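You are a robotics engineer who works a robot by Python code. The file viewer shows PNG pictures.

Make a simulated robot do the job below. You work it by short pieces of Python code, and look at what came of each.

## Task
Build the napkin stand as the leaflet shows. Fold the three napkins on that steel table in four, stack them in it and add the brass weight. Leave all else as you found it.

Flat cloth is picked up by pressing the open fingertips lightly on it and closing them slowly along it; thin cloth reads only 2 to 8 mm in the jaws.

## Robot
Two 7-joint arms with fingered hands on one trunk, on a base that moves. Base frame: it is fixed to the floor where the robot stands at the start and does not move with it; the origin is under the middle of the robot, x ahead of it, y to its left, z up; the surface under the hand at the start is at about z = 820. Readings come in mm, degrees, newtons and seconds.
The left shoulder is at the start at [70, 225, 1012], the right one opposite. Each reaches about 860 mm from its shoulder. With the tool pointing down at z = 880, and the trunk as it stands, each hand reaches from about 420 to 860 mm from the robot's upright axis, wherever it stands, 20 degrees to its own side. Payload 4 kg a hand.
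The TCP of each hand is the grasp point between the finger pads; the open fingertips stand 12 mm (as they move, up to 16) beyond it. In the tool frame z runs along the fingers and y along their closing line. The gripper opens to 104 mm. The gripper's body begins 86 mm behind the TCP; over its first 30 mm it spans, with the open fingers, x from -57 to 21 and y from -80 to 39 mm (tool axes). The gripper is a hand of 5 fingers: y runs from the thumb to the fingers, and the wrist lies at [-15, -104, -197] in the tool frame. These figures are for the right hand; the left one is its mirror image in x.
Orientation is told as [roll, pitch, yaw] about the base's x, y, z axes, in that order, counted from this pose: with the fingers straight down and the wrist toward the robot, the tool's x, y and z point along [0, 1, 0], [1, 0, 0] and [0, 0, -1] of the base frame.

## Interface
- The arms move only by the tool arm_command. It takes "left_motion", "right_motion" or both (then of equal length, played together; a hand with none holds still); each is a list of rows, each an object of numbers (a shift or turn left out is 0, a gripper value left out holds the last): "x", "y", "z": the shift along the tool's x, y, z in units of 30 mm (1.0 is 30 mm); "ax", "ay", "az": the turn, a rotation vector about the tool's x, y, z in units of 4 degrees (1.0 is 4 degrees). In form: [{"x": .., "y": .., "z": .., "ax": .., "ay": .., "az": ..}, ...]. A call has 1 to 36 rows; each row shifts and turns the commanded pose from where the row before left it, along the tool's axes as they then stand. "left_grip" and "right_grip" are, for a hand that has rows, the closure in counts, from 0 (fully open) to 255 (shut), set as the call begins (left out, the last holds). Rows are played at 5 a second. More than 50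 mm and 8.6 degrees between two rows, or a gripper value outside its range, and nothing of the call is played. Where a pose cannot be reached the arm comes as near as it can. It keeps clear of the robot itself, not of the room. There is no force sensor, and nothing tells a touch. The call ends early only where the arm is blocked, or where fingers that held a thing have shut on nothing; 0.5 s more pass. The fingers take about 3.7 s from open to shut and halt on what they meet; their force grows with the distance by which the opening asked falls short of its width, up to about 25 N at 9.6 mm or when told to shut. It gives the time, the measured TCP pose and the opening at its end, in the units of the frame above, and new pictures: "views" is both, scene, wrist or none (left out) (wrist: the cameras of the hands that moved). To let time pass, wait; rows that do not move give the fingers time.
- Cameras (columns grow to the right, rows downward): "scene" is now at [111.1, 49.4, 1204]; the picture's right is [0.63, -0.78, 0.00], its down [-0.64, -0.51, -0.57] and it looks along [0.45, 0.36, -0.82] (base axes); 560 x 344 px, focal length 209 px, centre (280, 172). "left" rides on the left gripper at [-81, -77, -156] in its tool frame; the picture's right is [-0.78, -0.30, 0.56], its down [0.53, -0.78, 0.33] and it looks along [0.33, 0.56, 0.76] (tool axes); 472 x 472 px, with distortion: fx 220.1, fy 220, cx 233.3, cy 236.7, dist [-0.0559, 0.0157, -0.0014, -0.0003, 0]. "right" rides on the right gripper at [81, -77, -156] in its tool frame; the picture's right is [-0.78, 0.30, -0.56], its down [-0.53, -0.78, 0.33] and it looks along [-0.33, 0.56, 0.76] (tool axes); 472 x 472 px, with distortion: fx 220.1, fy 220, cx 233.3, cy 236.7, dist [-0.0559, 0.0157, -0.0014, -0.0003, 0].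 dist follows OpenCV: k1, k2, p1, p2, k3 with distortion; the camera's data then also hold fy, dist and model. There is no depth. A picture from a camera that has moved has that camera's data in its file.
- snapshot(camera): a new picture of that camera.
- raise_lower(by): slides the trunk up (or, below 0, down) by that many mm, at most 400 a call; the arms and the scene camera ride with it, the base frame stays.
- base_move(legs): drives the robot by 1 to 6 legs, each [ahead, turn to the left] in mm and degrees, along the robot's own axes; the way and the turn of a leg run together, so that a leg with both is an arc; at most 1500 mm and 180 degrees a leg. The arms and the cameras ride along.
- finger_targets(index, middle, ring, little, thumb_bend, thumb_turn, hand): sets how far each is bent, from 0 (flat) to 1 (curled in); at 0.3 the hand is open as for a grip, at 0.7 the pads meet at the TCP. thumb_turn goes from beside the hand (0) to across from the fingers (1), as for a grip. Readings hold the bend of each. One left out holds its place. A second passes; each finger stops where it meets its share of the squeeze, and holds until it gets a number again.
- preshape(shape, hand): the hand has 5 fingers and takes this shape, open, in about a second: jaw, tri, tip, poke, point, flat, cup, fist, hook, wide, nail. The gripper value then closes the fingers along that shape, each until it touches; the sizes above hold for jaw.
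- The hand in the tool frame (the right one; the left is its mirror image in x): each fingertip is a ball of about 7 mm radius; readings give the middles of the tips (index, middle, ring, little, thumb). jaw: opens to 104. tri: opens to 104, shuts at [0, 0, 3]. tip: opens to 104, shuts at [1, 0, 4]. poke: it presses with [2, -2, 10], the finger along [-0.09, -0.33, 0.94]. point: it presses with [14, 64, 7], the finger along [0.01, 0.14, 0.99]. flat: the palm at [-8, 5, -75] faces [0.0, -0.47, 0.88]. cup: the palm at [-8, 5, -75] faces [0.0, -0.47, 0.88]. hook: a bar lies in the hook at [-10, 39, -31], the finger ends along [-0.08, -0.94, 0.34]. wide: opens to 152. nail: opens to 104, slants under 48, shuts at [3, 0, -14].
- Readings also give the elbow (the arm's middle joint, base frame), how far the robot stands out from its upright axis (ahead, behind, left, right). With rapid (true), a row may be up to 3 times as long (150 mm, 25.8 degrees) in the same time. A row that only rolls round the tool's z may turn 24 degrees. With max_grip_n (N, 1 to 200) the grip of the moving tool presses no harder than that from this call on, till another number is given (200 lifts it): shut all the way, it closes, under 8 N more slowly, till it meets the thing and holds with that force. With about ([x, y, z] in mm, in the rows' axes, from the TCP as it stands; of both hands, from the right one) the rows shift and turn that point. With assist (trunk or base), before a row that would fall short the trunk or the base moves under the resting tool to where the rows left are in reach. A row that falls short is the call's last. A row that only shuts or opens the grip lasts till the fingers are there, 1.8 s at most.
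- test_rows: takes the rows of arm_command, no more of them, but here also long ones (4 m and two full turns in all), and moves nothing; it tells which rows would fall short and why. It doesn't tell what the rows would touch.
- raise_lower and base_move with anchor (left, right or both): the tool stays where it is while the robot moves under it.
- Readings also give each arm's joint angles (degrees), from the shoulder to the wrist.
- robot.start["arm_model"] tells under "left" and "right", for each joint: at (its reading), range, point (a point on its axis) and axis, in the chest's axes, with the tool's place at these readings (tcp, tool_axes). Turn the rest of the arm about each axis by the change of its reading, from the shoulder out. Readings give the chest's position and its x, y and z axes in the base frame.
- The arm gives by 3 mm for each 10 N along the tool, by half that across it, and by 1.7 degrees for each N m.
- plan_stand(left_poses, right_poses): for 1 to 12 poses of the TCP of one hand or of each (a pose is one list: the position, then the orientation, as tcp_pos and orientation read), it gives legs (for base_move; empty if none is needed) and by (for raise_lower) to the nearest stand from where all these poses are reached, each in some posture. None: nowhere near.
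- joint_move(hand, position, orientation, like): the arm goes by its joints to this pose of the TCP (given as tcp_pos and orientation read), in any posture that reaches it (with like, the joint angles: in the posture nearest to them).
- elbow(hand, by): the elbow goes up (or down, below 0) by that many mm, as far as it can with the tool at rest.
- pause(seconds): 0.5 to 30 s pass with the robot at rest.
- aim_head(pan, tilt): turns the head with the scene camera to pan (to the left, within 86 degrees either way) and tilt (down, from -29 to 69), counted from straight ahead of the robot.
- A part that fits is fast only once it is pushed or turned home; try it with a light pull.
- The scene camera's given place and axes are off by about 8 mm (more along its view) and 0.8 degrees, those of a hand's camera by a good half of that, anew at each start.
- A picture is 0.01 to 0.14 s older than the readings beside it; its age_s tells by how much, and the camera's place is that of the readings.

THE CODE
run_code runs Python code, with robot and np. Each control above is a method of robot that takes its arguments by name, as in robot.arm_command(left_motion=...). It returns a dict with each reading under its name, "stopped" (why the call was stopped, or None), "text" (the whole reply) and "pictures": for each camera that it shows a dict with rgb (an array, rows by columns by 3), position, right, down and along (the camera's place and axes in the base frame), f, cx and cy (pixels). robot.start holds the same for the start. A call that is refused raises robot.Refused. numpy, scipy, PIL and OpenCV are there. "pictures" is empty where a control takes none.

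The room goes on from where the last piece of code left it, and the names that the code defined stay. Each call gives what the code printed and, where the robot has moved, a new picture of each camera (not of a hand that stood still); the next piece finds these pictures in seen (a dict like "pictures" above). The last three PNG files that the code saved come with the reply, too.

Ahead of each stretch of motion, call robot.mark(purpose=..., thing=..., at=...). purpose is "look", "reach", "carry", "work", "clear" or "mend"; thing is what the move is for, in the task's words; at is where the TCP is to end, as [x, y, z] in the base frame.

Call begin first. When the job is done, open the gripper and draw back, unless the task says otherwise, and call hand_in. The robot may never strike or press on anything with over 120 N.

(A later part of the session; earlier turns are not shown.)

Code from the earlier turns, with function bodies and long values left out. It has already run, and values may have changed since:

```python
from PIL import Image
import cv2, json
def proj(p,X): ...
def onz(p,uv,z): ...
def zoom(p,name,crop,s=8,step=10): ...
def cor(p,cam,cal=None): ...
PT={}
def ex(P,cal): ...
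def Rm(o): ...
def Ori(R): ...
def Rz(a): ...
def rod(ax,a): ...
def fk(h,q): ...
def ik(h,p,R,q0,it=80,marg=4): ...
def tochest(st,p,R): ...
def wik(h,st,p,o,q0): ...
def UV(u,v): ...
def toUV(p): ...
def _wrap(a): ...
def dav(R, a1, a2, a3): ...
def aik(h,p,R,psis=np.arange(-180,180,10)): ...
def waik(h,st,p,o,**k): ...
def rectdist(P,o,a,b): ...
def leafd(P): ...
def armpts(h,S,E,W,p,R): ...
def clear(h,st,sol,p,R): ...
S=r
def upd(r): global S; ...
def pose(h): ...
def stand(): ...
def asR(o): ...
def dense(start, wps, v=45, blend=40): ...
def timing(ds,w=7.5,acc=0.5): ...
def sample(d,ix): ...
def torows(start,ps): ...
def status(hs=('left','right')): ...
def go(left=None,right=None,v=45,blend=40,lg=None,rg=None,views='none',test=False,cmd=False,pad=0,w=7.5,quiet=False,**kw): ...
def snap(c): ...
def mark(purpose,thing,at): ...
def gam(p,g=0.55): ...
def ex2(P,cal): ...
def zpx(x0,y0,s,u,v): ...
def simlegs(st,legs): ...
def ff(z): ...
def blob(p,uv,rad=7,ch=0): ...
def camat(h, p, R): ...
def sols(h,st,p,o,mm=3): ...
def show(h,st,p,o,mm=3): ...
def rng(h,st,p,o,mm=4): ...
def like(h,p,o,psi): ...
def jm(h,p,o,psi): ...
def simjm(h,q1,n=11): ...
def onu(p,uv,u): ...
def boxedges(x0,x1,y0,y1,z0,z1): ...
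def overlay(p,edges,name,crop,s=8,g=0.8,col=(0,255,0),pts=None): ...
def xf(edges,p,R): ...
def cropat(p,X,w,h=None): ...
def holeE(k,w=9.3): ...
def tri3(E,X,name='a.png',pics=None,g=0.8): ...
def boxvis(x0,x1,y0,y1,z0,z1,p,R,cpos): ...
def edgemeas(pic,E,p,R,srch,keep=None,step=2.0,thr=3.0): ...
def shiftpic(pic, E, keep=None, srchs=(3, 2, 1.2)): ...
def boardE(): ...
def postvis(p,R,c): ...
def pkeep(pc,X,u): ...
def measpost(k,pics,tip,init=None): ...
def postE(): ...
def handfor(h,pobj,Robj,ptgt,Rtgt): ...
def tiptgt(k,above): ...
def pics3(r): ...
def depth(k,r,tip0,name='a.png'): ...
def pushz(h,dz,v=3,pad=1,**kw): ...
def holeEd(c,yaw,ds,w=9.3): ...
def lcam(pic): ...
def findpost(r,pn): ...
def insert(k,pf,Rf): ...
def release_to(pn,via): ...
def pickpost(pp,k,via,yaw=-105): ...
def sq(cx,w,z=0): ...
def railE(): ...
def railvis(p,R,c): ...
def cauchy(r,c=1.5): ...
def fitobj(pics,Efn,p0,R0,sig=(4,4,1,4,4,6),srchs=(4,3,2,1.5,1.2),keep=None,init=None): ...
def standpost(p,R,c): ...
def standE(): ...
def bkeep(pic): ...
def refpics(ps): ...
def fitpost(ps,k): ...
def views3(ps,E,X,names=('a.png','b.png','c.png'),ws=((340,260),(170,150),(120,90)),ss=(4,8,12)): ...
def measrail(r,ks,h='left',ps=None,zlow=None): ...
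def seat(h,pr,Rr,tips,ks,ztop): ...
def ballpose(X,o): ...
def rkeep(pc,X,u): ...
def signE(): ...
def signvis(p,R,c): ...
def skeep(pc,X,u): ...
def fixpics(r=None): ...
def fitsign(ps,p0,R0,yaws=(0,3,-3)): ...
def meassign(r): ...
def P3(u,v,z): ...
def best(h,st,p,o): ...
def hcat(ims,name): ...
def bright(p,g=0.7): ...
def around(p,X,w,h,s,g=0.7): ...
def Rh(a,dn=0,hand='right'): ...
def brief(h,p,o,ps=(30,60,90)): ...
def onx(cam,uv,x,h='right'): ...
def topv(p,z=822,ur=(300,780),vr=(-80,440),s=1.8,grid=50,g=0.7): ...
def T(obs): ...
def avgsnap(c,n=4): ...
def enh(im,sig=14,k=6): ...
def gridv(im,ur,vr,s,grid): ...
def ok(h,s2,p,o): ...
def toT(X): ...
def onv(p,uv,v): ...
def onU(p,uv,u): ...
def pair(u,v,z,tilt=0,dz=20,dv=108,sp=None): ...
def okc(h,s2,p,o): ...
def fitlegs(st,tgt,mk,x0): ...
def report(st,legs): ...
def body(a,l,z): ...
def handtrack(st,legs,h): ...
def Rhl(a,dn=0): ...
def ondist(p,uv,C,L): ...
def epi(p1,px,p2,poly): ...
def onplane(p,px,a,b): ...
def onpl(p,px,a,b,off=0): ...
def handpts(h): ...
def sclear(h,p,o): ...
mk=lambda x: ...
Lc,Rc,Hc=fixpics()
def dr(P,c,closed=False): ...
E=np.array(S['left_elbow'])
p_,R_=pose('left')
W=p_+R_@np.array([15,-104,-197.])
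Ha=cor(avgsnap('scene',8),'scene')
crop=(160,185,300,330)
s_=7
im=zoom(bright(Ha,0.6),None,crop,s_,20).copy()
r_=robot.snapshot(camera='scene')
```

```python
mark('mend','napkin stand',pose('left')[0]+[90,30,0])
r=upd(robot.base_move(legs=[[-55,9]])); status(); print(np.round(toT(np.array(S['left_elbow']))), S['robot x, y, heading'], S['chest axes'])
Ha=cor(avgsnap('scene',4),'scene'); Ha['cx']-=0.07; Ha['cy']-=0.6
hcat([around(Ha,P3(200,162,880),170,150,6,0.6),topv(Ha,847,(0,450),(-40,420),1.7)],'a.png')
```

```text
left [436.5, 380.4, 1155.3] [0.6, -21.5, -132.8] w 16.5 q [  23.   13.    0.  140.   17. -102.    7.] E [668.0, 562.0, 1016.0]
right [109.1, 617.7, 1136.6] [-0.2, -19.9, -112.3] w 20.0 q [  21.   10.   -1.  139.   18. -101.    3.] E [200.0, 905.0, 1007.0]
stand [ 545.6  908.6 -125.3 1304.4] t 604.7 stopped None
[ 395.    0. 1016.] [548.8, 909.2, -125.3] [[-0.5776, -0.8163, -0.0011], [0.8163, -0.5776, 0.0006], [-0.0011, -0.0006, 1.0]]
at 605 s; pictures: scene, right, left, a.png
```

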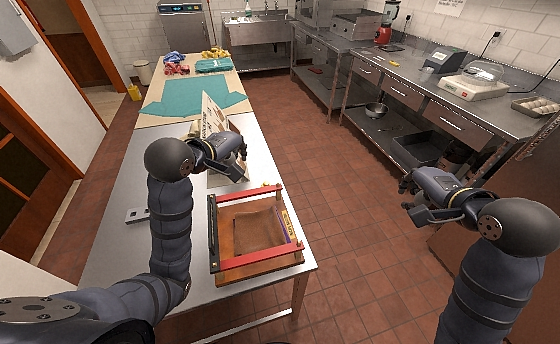

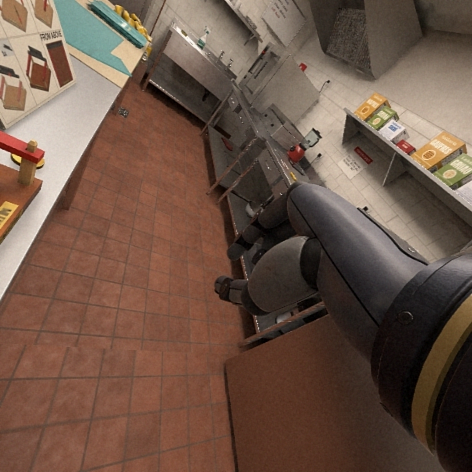

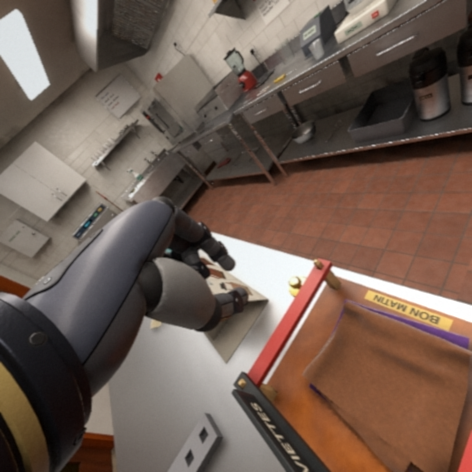

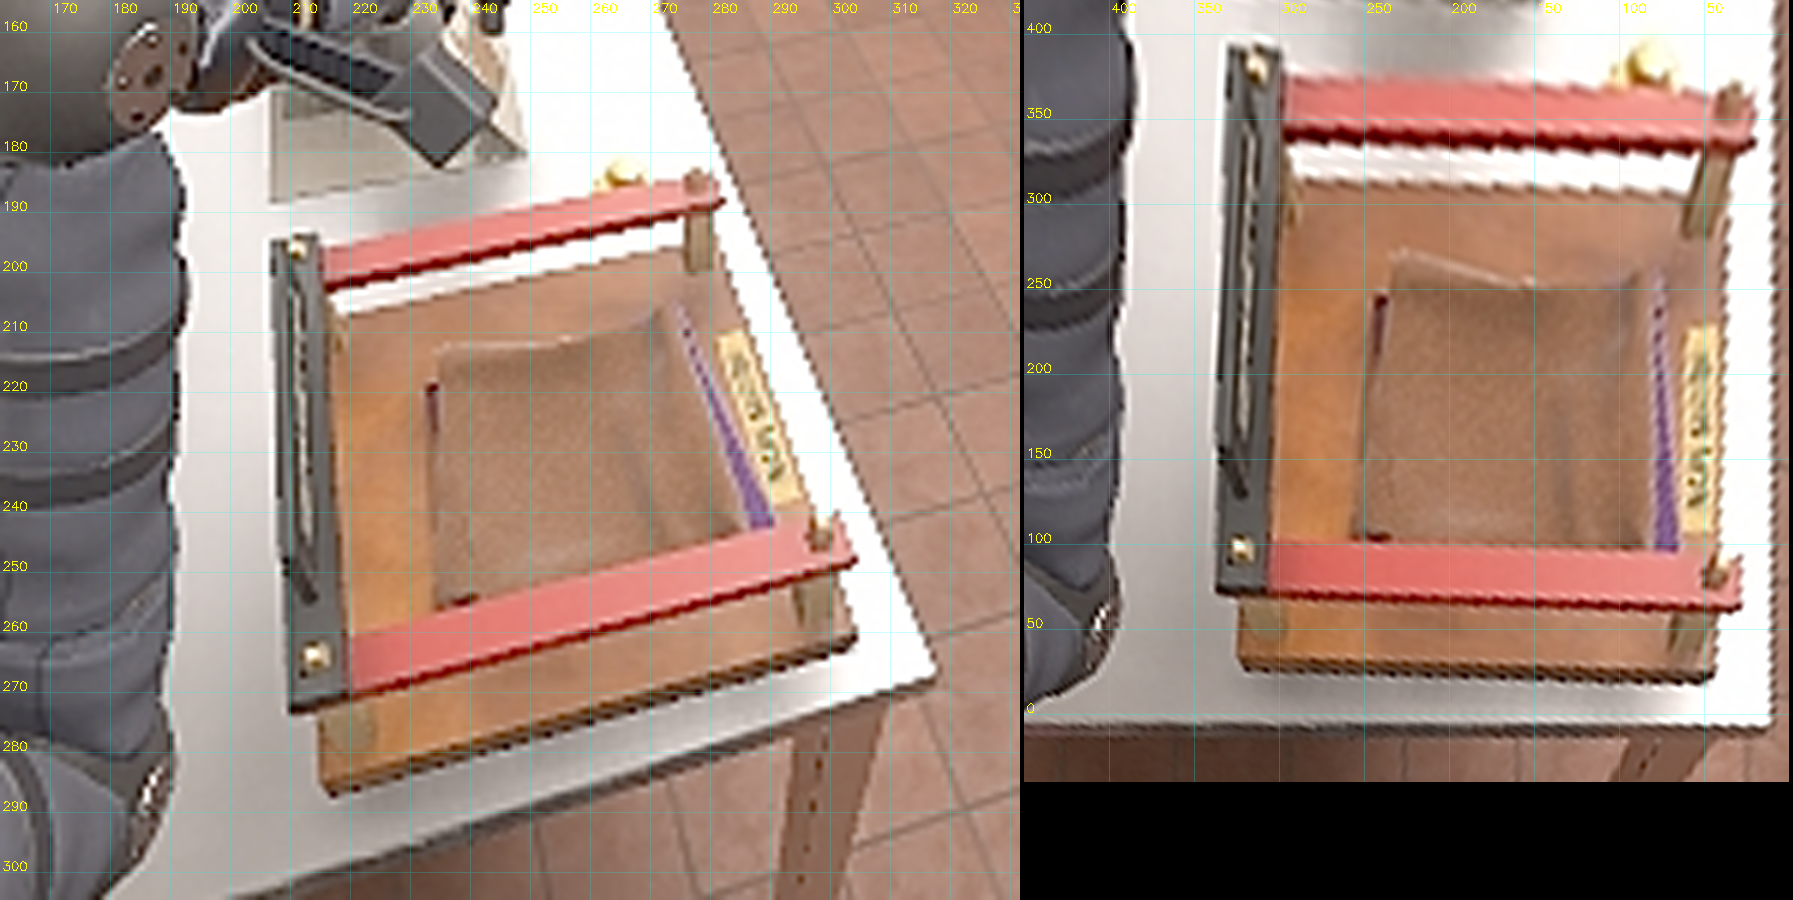

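```python
La=cor(avgsnap('left',6),'left'); La['cx']-=0.65; La['cy']-=0.3
Ra=cor(avgsnap('right',8),'right'); Ra['cx']+=0.1; Ra['cy']-=0.28
hcat([zoom(bright(La,0.6),None,(225,360,295,430),8,10),zoom(bright(La,0.6),None,(285,245,355,315),8,10),zoom(bright(Ra,0.55),None,(0,125,70,195),8,10)],'a.png')
hcat([zoom(bright(Ha,0.6),None,(195,180,235,220),11,10),zoom(bright(Ha,0.6),None,(258,170,298,210),11,10),zoom(bright(Ha,0.6),None,(195,250,235,290),11,10),zoom(bright(Ha,0.6),None,(278,230,318,270),11,10)],'b.png')
```

```text
at 605 s; pictures: a.png, b.png
```

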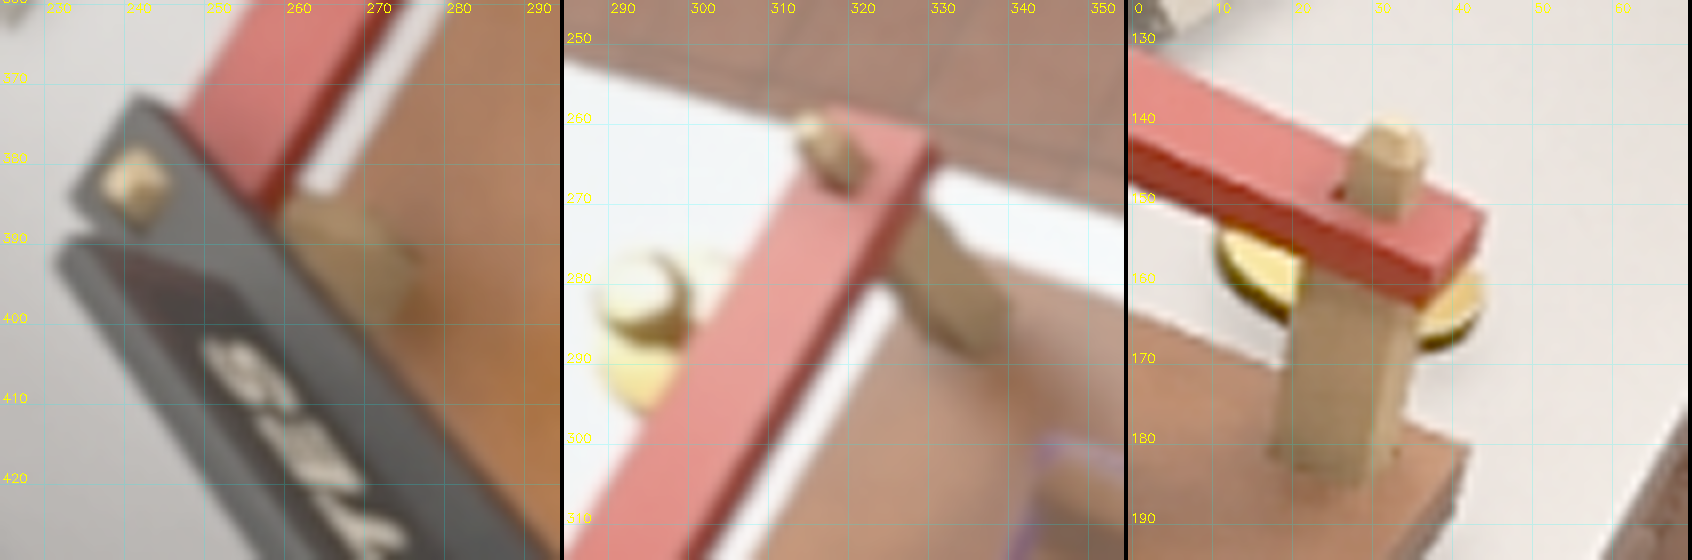

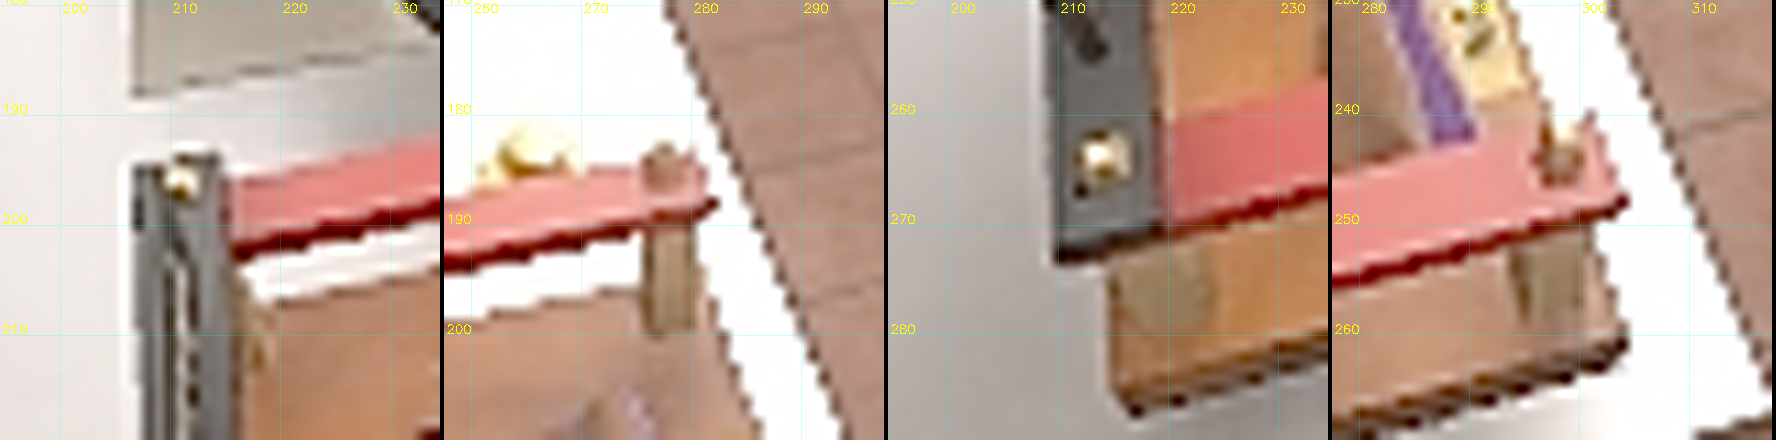

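```python
T([(La,(240.5,380.5)),(Ha,(211,195.5))]); T([(La,(315.3,260)),(Ha,(277.3,183)),(Ra,(32.5,140.5))])
T([(La,(242,371.3)),(Ha,(214.3,193.6))]); T([(La,(330.5,261.5)),(Ra,(37,157.5)),(Ha,(282,187.5))])
for px,z in [((214,263.7),946),((298.3,241.3),946),((216.5,285.5),846.4),((304,260),846.4),((316.8,265),819)]:
    print(px,np.round(toT(np.ravel(onz(Ha,px,z))),1))
T([(La,(293.5,280.5)),(Ha,(265.5,183))])
```

```text
u,v,z [297.8 304.6] 935.1 [[-0.24, -0.02], [0.08, 0.08]]
u,v,z [ 53.7 287.9] 943.8 [[0.26, 1.14], [0.45, -0.62], [-0.56, 0.05]]
u,v,z [286.9 315.8] 929.3 [[0.04, 0.0], [-0.01, -0.02]]
u,v,z [ 40.  273.1] 926.1 [[-0.56, 0.31], [-0.43, -0.15], [0.42, 0.04]]
(214, 263.7) [304.2  52.  946. ]
(298.3, 241.3) [ 62.9  45.7 946. ]
(216.5, 285.5) [320.4  31.3 846.4]
(304, 260) [ 44.6  25.7 846.4]
(316.8, 265) [  4.2   8.  819. ]
u,v,z [ 84.  368.1] 867.6 [[0.39, 0.74], [0.15, -0.41]]
at 605 s; pictures: none, as the robot has not moved
```

```python
for px in [(428,245),(445,262),(455,272)]: print('H',px,np.round(toT(np.ravel(onz(Ha,px,0)))))
for px in [(225,362),(230,420),(235,470),(280,340),(330,315)]: print('R',px,np.round(toT(np.ravel(onz(Ra,px,0)))))
for px in [(345,131),(327,124),(300,108)]: print('H legs',px,np.round(toT(np.ravel(onz(Ha,px,0)))))
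hcat([zoom(bright(Ha,0.6),None,(280,60,560,344),3,20),zoom(bright(Ra,0.55),None,(150,150,472,472),2.6,20)],'a.png')
mk=lambda x:[[0,-91.7],[x[3],122.4],[x[0],0],[x[1],x[2]]]
def route(st,rad):
    mk=lambda x:[[0,-217-st[2]],[rad,122.4],[x[0],0],[x[1],x[2]]]
    return fitlegs(st,np.array([-283,1136,29.5]),mk,np.array([1030,200,124.]))
legs=route(stand(),930); report(stand(),legs)
tr=simlegs(stand(),legs); q=toUV(tr[:,:2]); print(np.linalg.norm(q-[50,16],axis=1).min())
for h in ('left','right'):
    t_=handtrack(stand(),legs,h); print(h,t_[::10].round().tolist())
```

```text
H (428, 245) [-1089.   159.     0.]
H (445, 262) [-1107.    21.     0.]
H (455, 272) [-1117.   -54.     0.]
R (225, 362) [-1087.   178.     0.]
R (230, 420) [-1070.  -129.     0.]
R (235, 470) [-1064.  -336.     0.]
R (280, 340) [-1735.   347.     0.]
R (330, 315) [-2926.   704.     0.]
H legs (345, 131) [-1255.  1705.     0.]
H legs (327, 124) [-1108.  1923.     0.]
H legs (300, 108) [-920. 2439.    0.]
[[0.0, -91.7], [930.0, 122.4], [1029.4, 0.0], [194.5, 124.1]] legs clr 333 top clr 283 u range -423.0 245.0 v -403.0
[([245.0, -335.0], -125), ([245.0, -335.0], -217), ([-423.0, 32.0], -95), ([-423.0, 1062.0], -95), ([-283.0, 1136.0], 30)]
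402.09210516601286
left [[179.0, 200.0], [-24.0, 132.0], [-185.0, -10.0], [-277.0, -203.0], [-288.0, -418.0], [-475.0, -202.0], [-526.0, 78.0], [-428.0, 346.0], [-207.0, 527.0], [-207.0, 784.0], [-207.0, 1041.0], [-207.0, 1299.0], [-207.0, 1556.0], [30.0, 1420.0], [163.0, 1182.0], [154.0, 909.0], [5.0, 680.0]]
right [[-166.0, -10.0], [-260.0, -196.0], [-274.0, -404.0], [-207.0, -602.0], [-67.0, -757.0], [-458.0, -606.0], [-717.0, -278.0], [-774.0, 136.0], [-611.0, 522.0], [-611.0, 779.0], [-611.0, 1037.0], [-611.0, 1294.0], [-611.0, 1551.0], [-319.0, 1625.0], [-31.0, 1537.0], [171.0, 1313.0], [228.0, 1017.0]]
at 605 s; pictures: a.png
```

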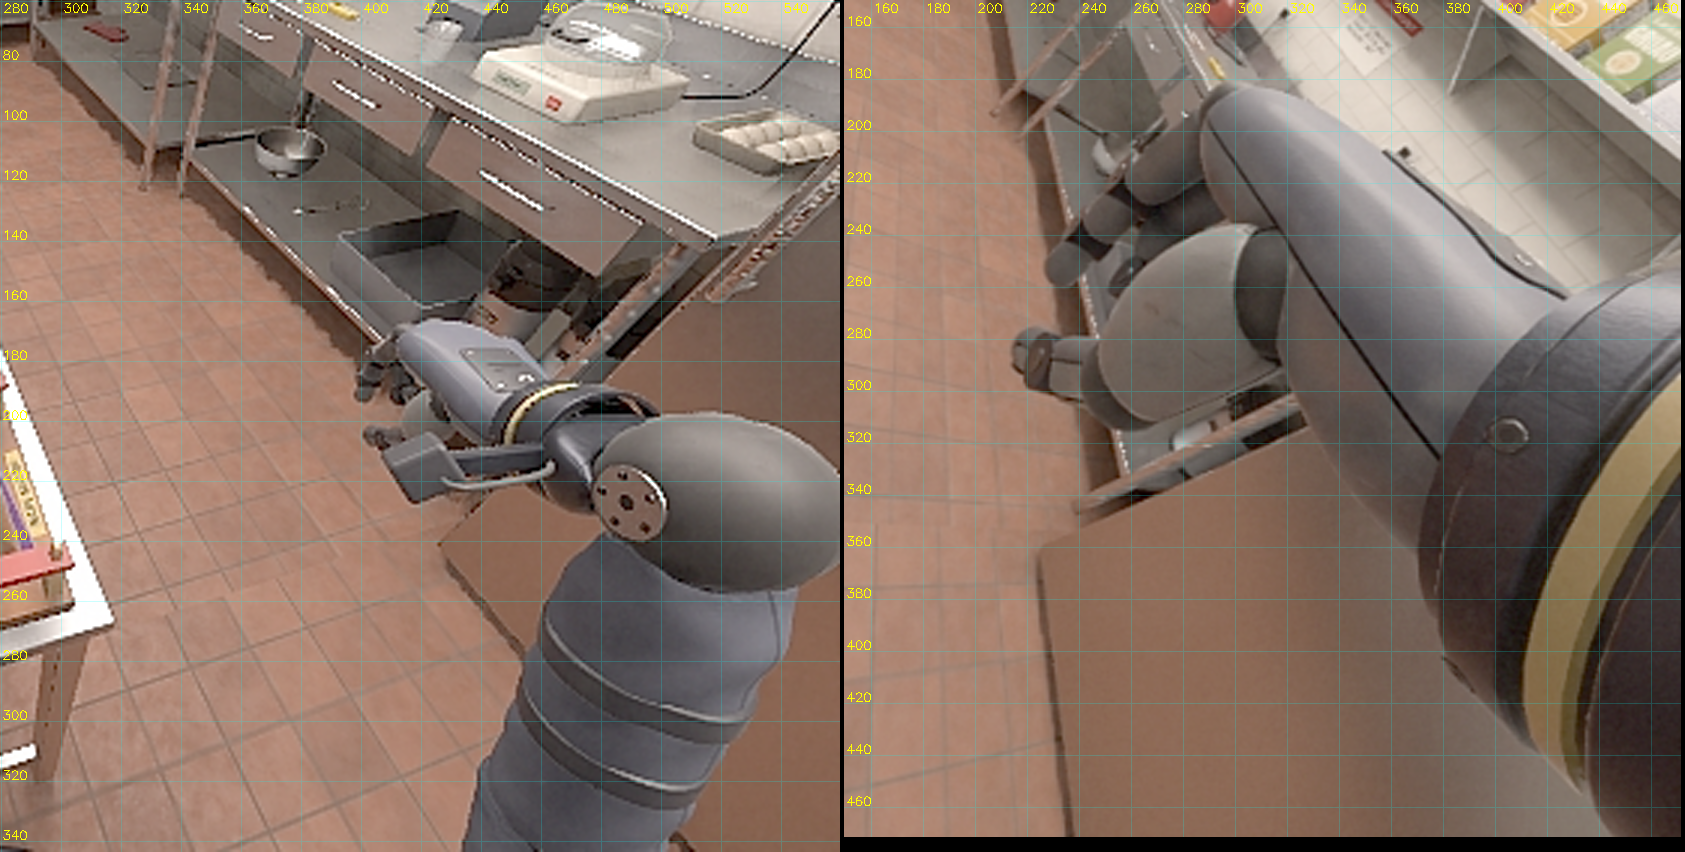

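```python
mark('reach','cream napkin',P3(437,930,900))
r=upd(robot.raise_lower(by=110)); status()
if not r['stopped'] and min(S['left_elbow'][2],S['right_elbow'][2])>1100:
    legs=route(stand(),930)
    r=upd(robot.base_move(legs=legs)); status(); print(toUV(np.array(stand()[:2])))
```

```text
left [437.7, 380.7, 1265.2] [0.5, -21.5, -132.7] w 16.5 q [  23.   13.    0.  140.   17. -102.    7.] E [668.0, 562.0, 1126.0]
right [110.3, 618.2, 1246.6] [-0.2, -19.9, -112.3] w 20.0 q [  21.   10.   -1.  139.   18. -101.    3.] E [201.0, 905.0, 1117.0]
stand [ 546.8  909.3 -125.3 1414.1] t 606.6 stopped None
left [174.0, -84.1, 1265.9] [0.5, -21.5, 20.2] w 16.5 q [  23.   13.    0.  140.   17. -102.    7.] E [-113.0, -140.0, 1127.0]
right [357.0, -444.6, 1246.8] [-0.3, -19.9, 40.6] w 20.0 q [  21.   10.   -1.  139.   18. -101.    3.] E [146.0, -660.0, 1117.0]
stand [-164.1 -504.9   27.6 1414.1] t 625.8 stopped None
[-348.56 1130.5 ]
at 626 s; pictures: scene, right, left
```

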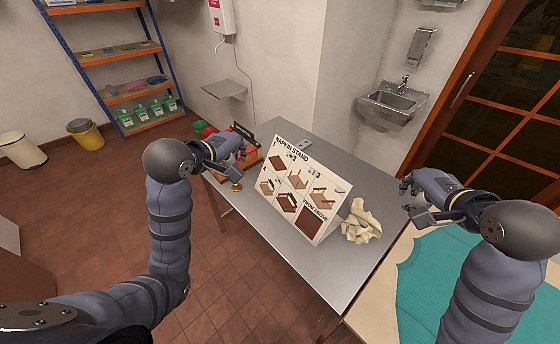

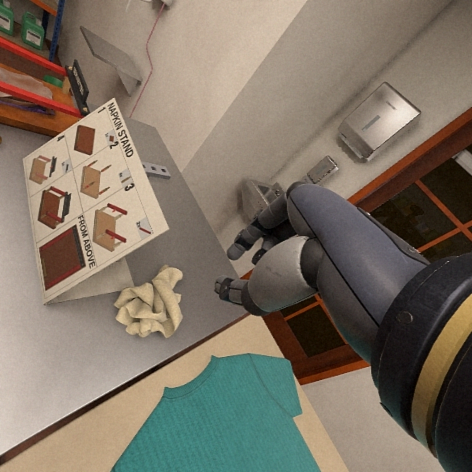

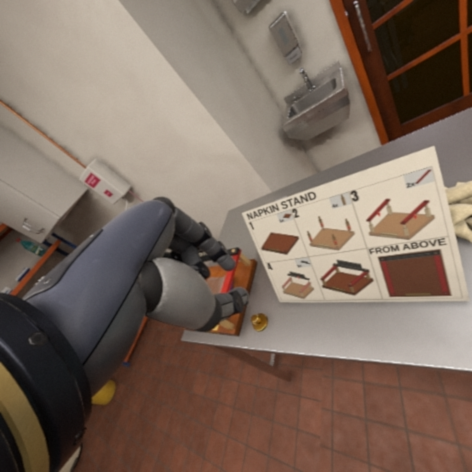

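```python
Ha=cor(avgsnap('scene',6),'scene'); Ha['cx']-=0.07; Ha['cy']-=0.6
Ra=cor(avgsnap('right',8),'right'); Ra['cx']+=0.1; Ra['cy']-=0.28
Cc=P3(437.5,930,821)
print(proj(Ha,Cc),proj(Ra,Cc))
hcat([around(Ha,P3(355,920,845),70,70,11,0.9),around(Ra,P3(355,920,845),100,100,8,0.8)],'a.png')
hcat([topv(Ha,822,(180,560),(760,1100),2.2,g=0.9),topv(Ra,822,(180,560),(760,1100),2.2,g=0.8)],'b.png')
```

```text
[[369.56 209.88]] [[181.19 293.58]]
at 626 s; pictures: a.png, b.png
```

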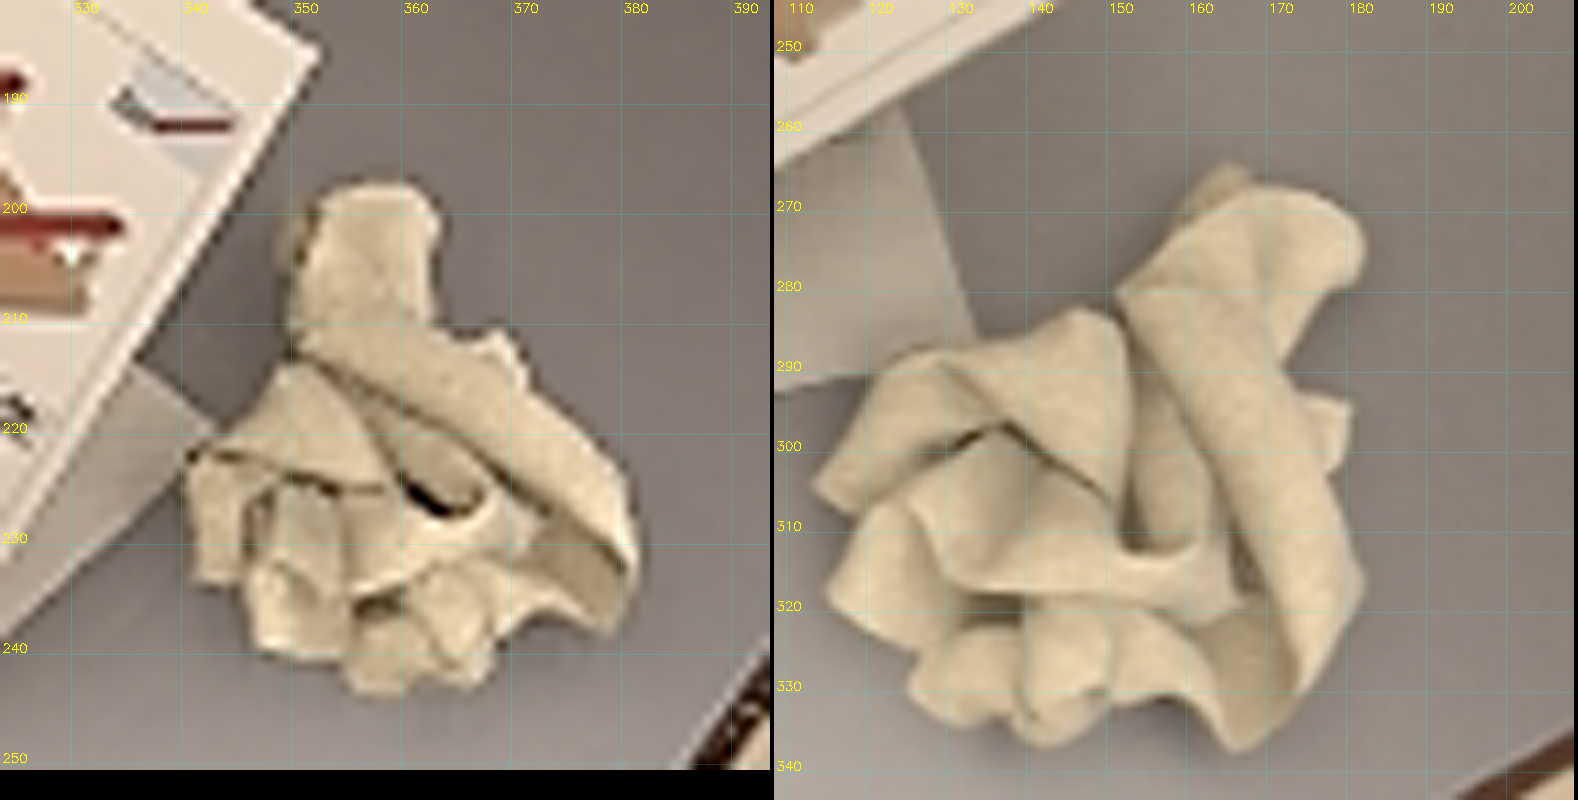

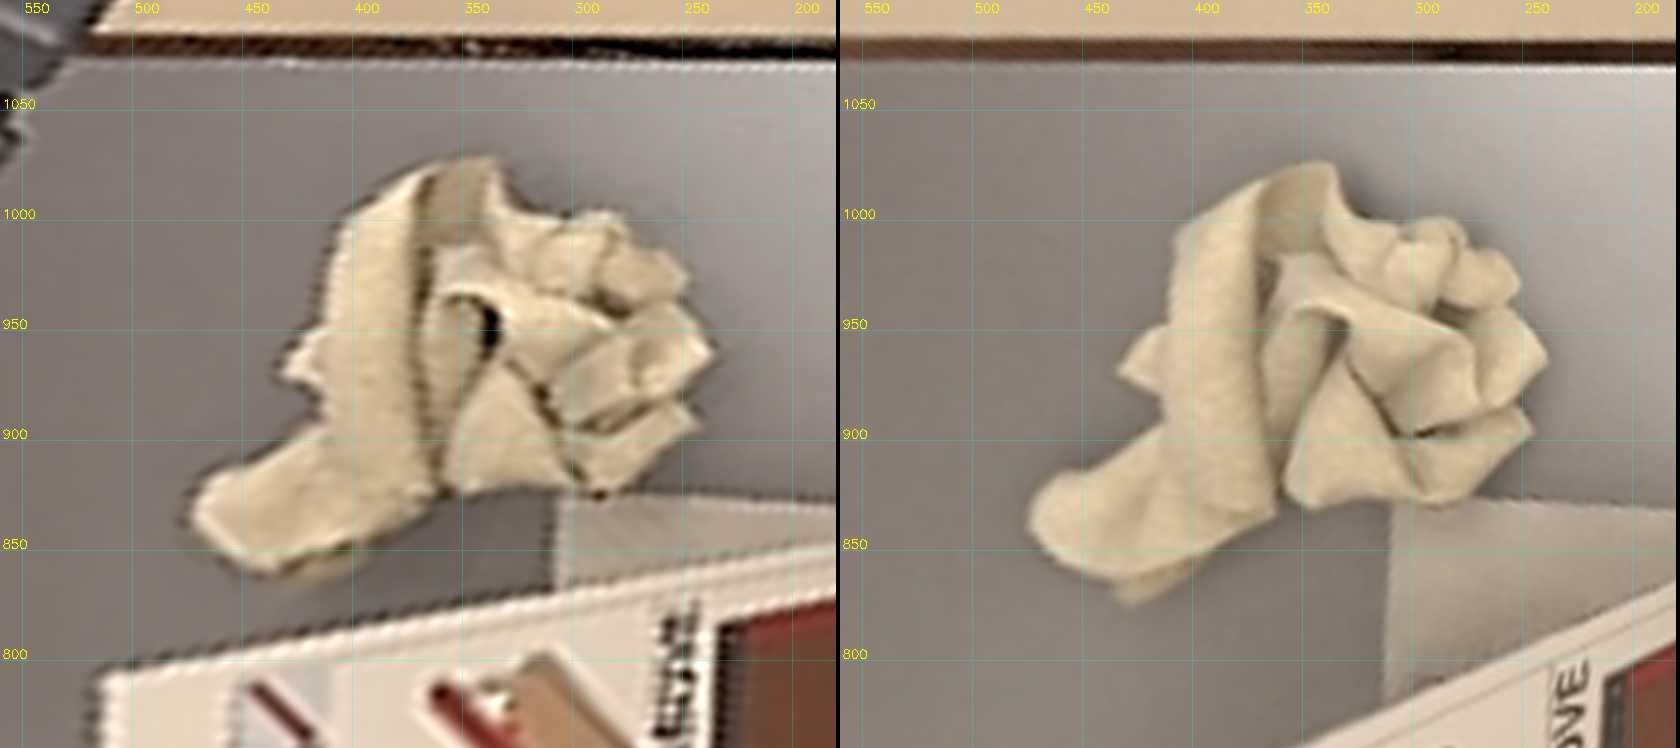

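```python
st=stand(); e=simlegs(st,[[72,0]])[-1]; s2=[e[0],e[1],e[2],1295]
print(toUV(e[:2]),okc('right',s2,P3(430,931,833),[0,5,2]),okc('right',s2,P3(430,931,900),[0,0,2]))
mark('reach','cream napkin',P3(430,931,833))
r=upd(robot.base_move(legs=[[72,0]])); print(r['stopped'])
r=upd(robot.raise_lower(by=-120)); status(); print(toUV(np.array(stand()[:2])),np.round(toT(pose('right')[0])),np.round(toT(pose('left')[0])),np.round(toT(np.array(S['right_elbow']))))
go(right=[(P3(380,965,1020),[0,-5,15]),(P3(430,932,895),[0,3,2])],test=True)
```

```text
[-287.63 1092.13] 596:-20..140/80 558:-20..130/45
None
left [239.4, -50.1, 1146.8] [0.5, -21.5, 20.1] w 16.5 q [  23.   13.    0.  140.   17. -102.    7.] E [-47.0, -105.0, 1007.0]
right [422.5, -410.7, 1127.3] [-0.2, -19.9, 40.6] w 20.0 q [  21.   10.   -1.  139.   18. -101.    3.] E [212.0, -625.0, 997.0]
stand [ -99.  -470.7   27.6 1294.2] t 629.4 stopped None
[-286.41 1091.18] [ 229.  990. 1127.] [  17.  645. 1147.] [  36. 1220.  997.]
rows 9 TEST: every row is in reach
right fingertips at the last pose, as now bent (base frame): [[644.0, -369.0, 889.0], [627.0, -378.0, 941.0], [625.0, -395.0, 950.0], [624.0, -407.0, 956.0], [611.0, -371.0, 892.0]]
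at 629 s; pictures: scene, right, left
```

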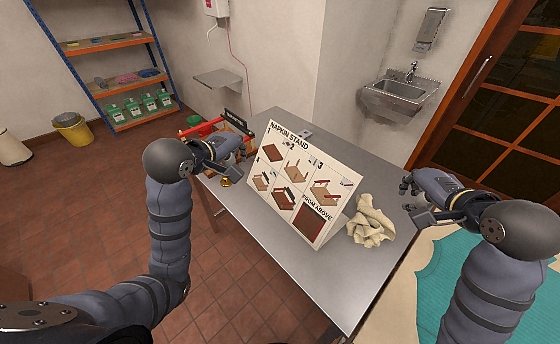

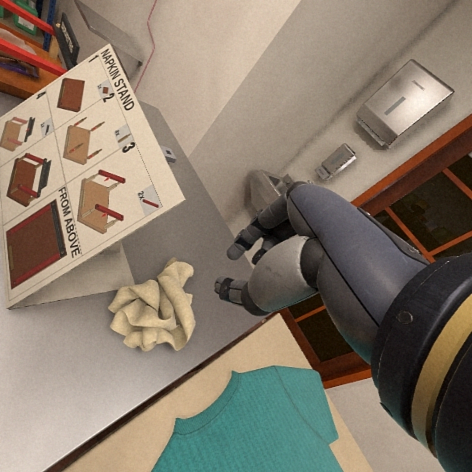

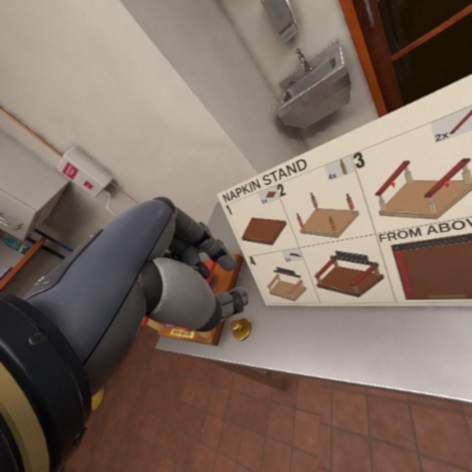

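```python
print({k:np.round(toT(PT[k])).tolist() for k in ('lBL','lBR','lTL')})
R0=cor(avgsnap('right',6),'right'); R0['cx']+=0.1; R0['cy']-=0.28
r=go(right=[(P3(385,975,1020),[0,-5,12]),(P3(436,934,895),[0,3,0])],v=40,blend=40,rg=190,views='both')
Ra=cor(avgsnap('right',8),'right'); Ra['cx']+=0.1; Ra['cy']-=0.28
hcat([around(R0,Cc,70,70,10,0.8),around(Ra,Cc,130,130,6,0.7)],'a.png')
```

```text
{'lBL': [142.0, 445.0, 822.0], 'lBR': [117.0, 864.0, 823.0], 'lTL': [293.0, 454.0, 1084.0]}
right [633.6, -372.1, 894.3] [-0.1, 3.1, 0.1] w 27.5 q [ 42.  11. -20.  62.  -0. -73.  41.] E [299.0, -580.0, 1065.0]
stand [ -98.8 -470.7   27.6 1294.1] t 632.0 stopped None
  err right [-0.1 -0.1 -0.7] [-0.1  0.1  0.1]
at 632 s; pictures: scene, right, a.png
```

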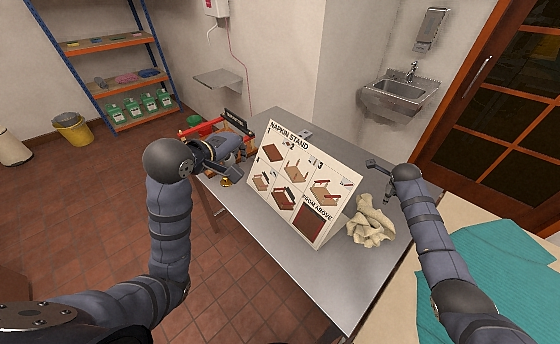

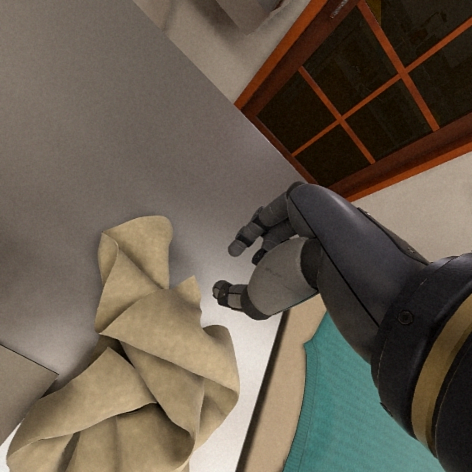

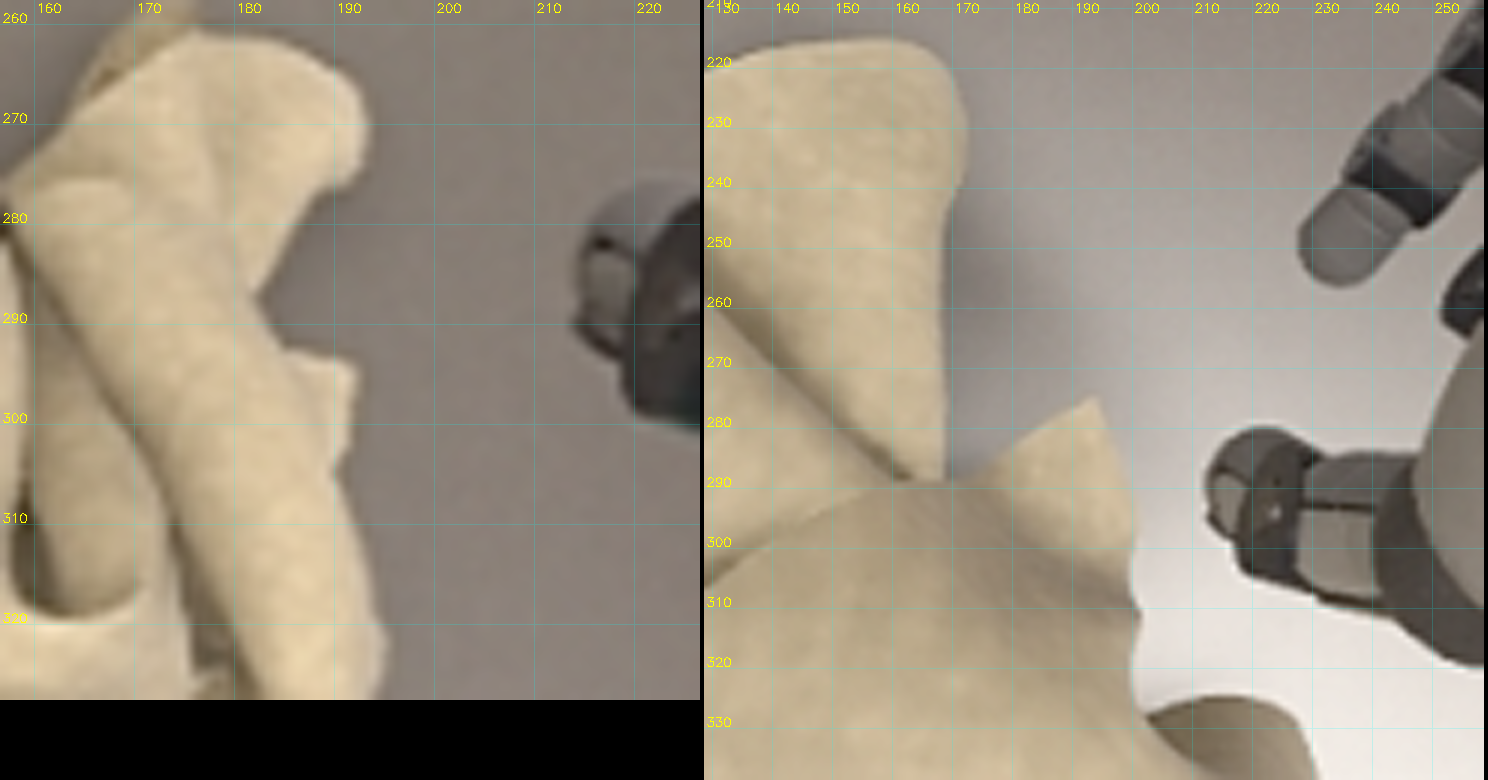

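```python
tip=T([(Ra,(194.2,274.7)),(R0,(192.3,294.2))])
hcat([topv(Ra,822,(330,500),(850,1020),4.5,grid=10,g=0.7),topv(R0,822,(330,500),(850,1020),4.5,grid=10,g=0.8)],'a.png')
print(np.round(toT(Ra['position'])),np.round(toT(R0['position'])))
hcat([zoom(bright(Ra,0.7),None,(80,200,260,420),4,20),zoom(bright(R0,0.8),None,(100,250,205,360),8,10)],'b.png')
```

```text
u,v,z [437.8 930.6] 819.3 [[-0.19, 0.06], [0.09, 0.02]]
[ 353.  862. 1050.] [  80. 1027. 1241.]
at 632 s; pictures: a.png, b.png
```

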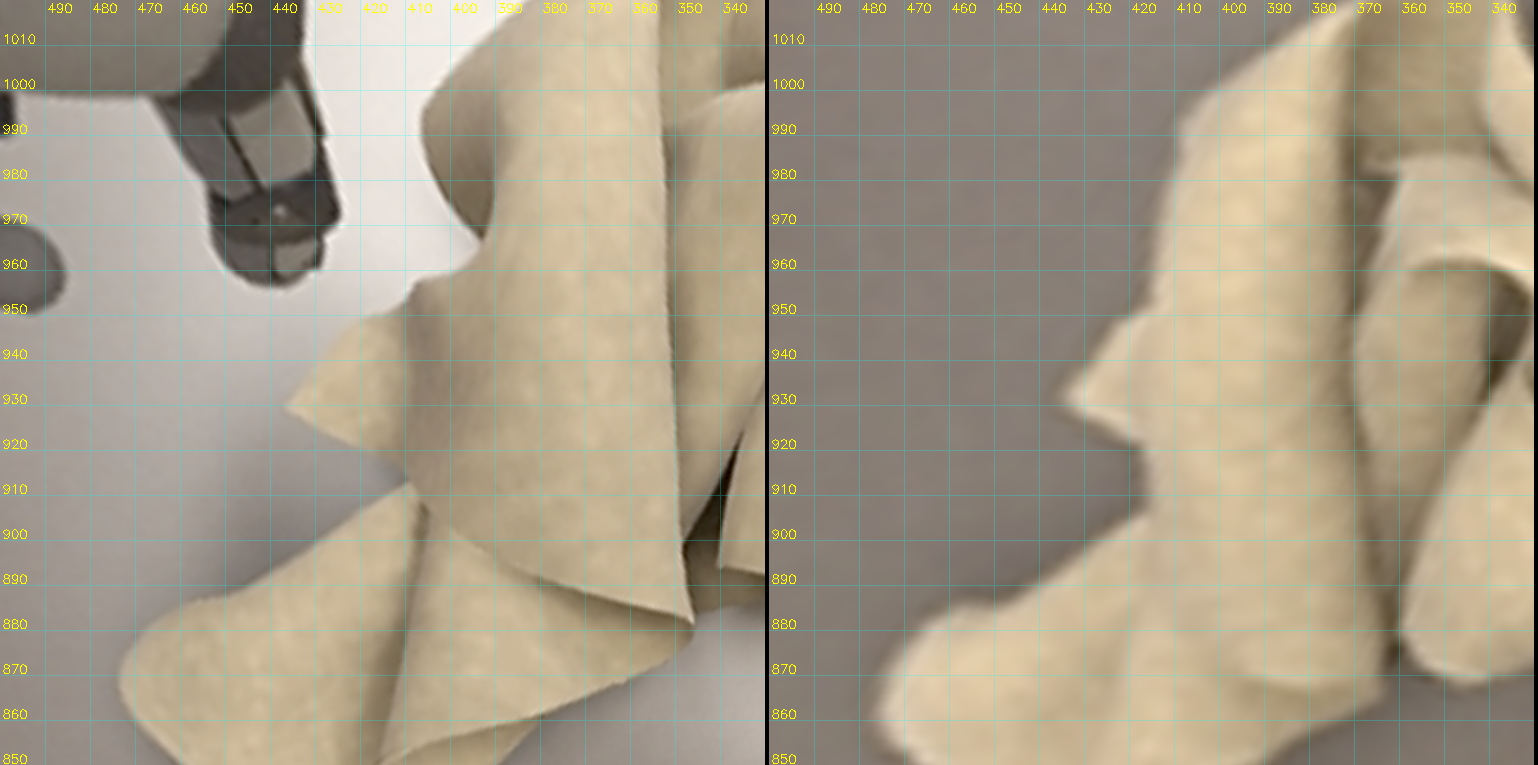

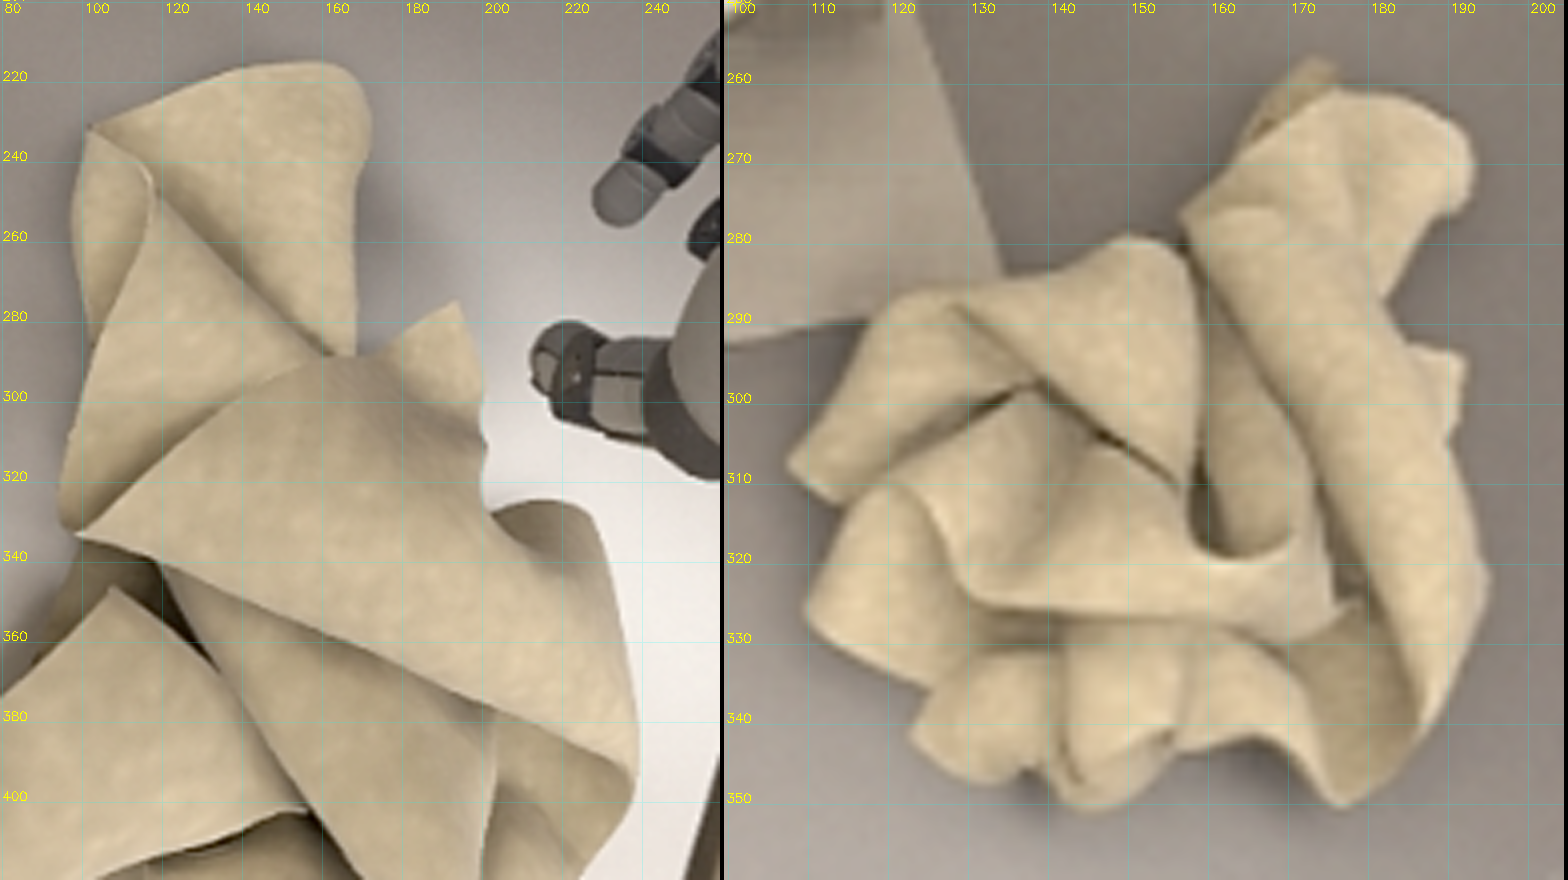

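```python
tgt=P3(434.3,931.2,832.3); o=[0,3,3]
mark('reach','cream napkin',tgt)
r=go(right=[(P3(435.5,931.2,850),o,18),(tgt,o,7)],v=18,blend=5,cmd=True,views='wrist')
Rb=cor(avgsnap('right',6),'right'); Rb['cx']+=0.1; Rb['cy']-=0.28
print(np.round(toT(pose('right')[0]),1))
hcat([around(Rb,tgt,110,110,7,0.7),topv(Rb,821,(380,480),(880,980),7,grid=10,g=0.7)],'a.png')
```

```text
right [633.1, -368.5, 833.1] [-0.2, 3.1, 2.8] w 27.8 q [ 41.   9. -21.  52.  -1. -62.  41.] E [292.0, -573.0, 1060.0]
stand [ -98.6 -470.5   27.6 1294.1] t 633.6 stopped None
  err right [0.9 0.5 0.8] [-0.2  0.1 -0.2]
[435.1 930.6 833.1]
at 634 s; pictures: scene, right, a.png
```

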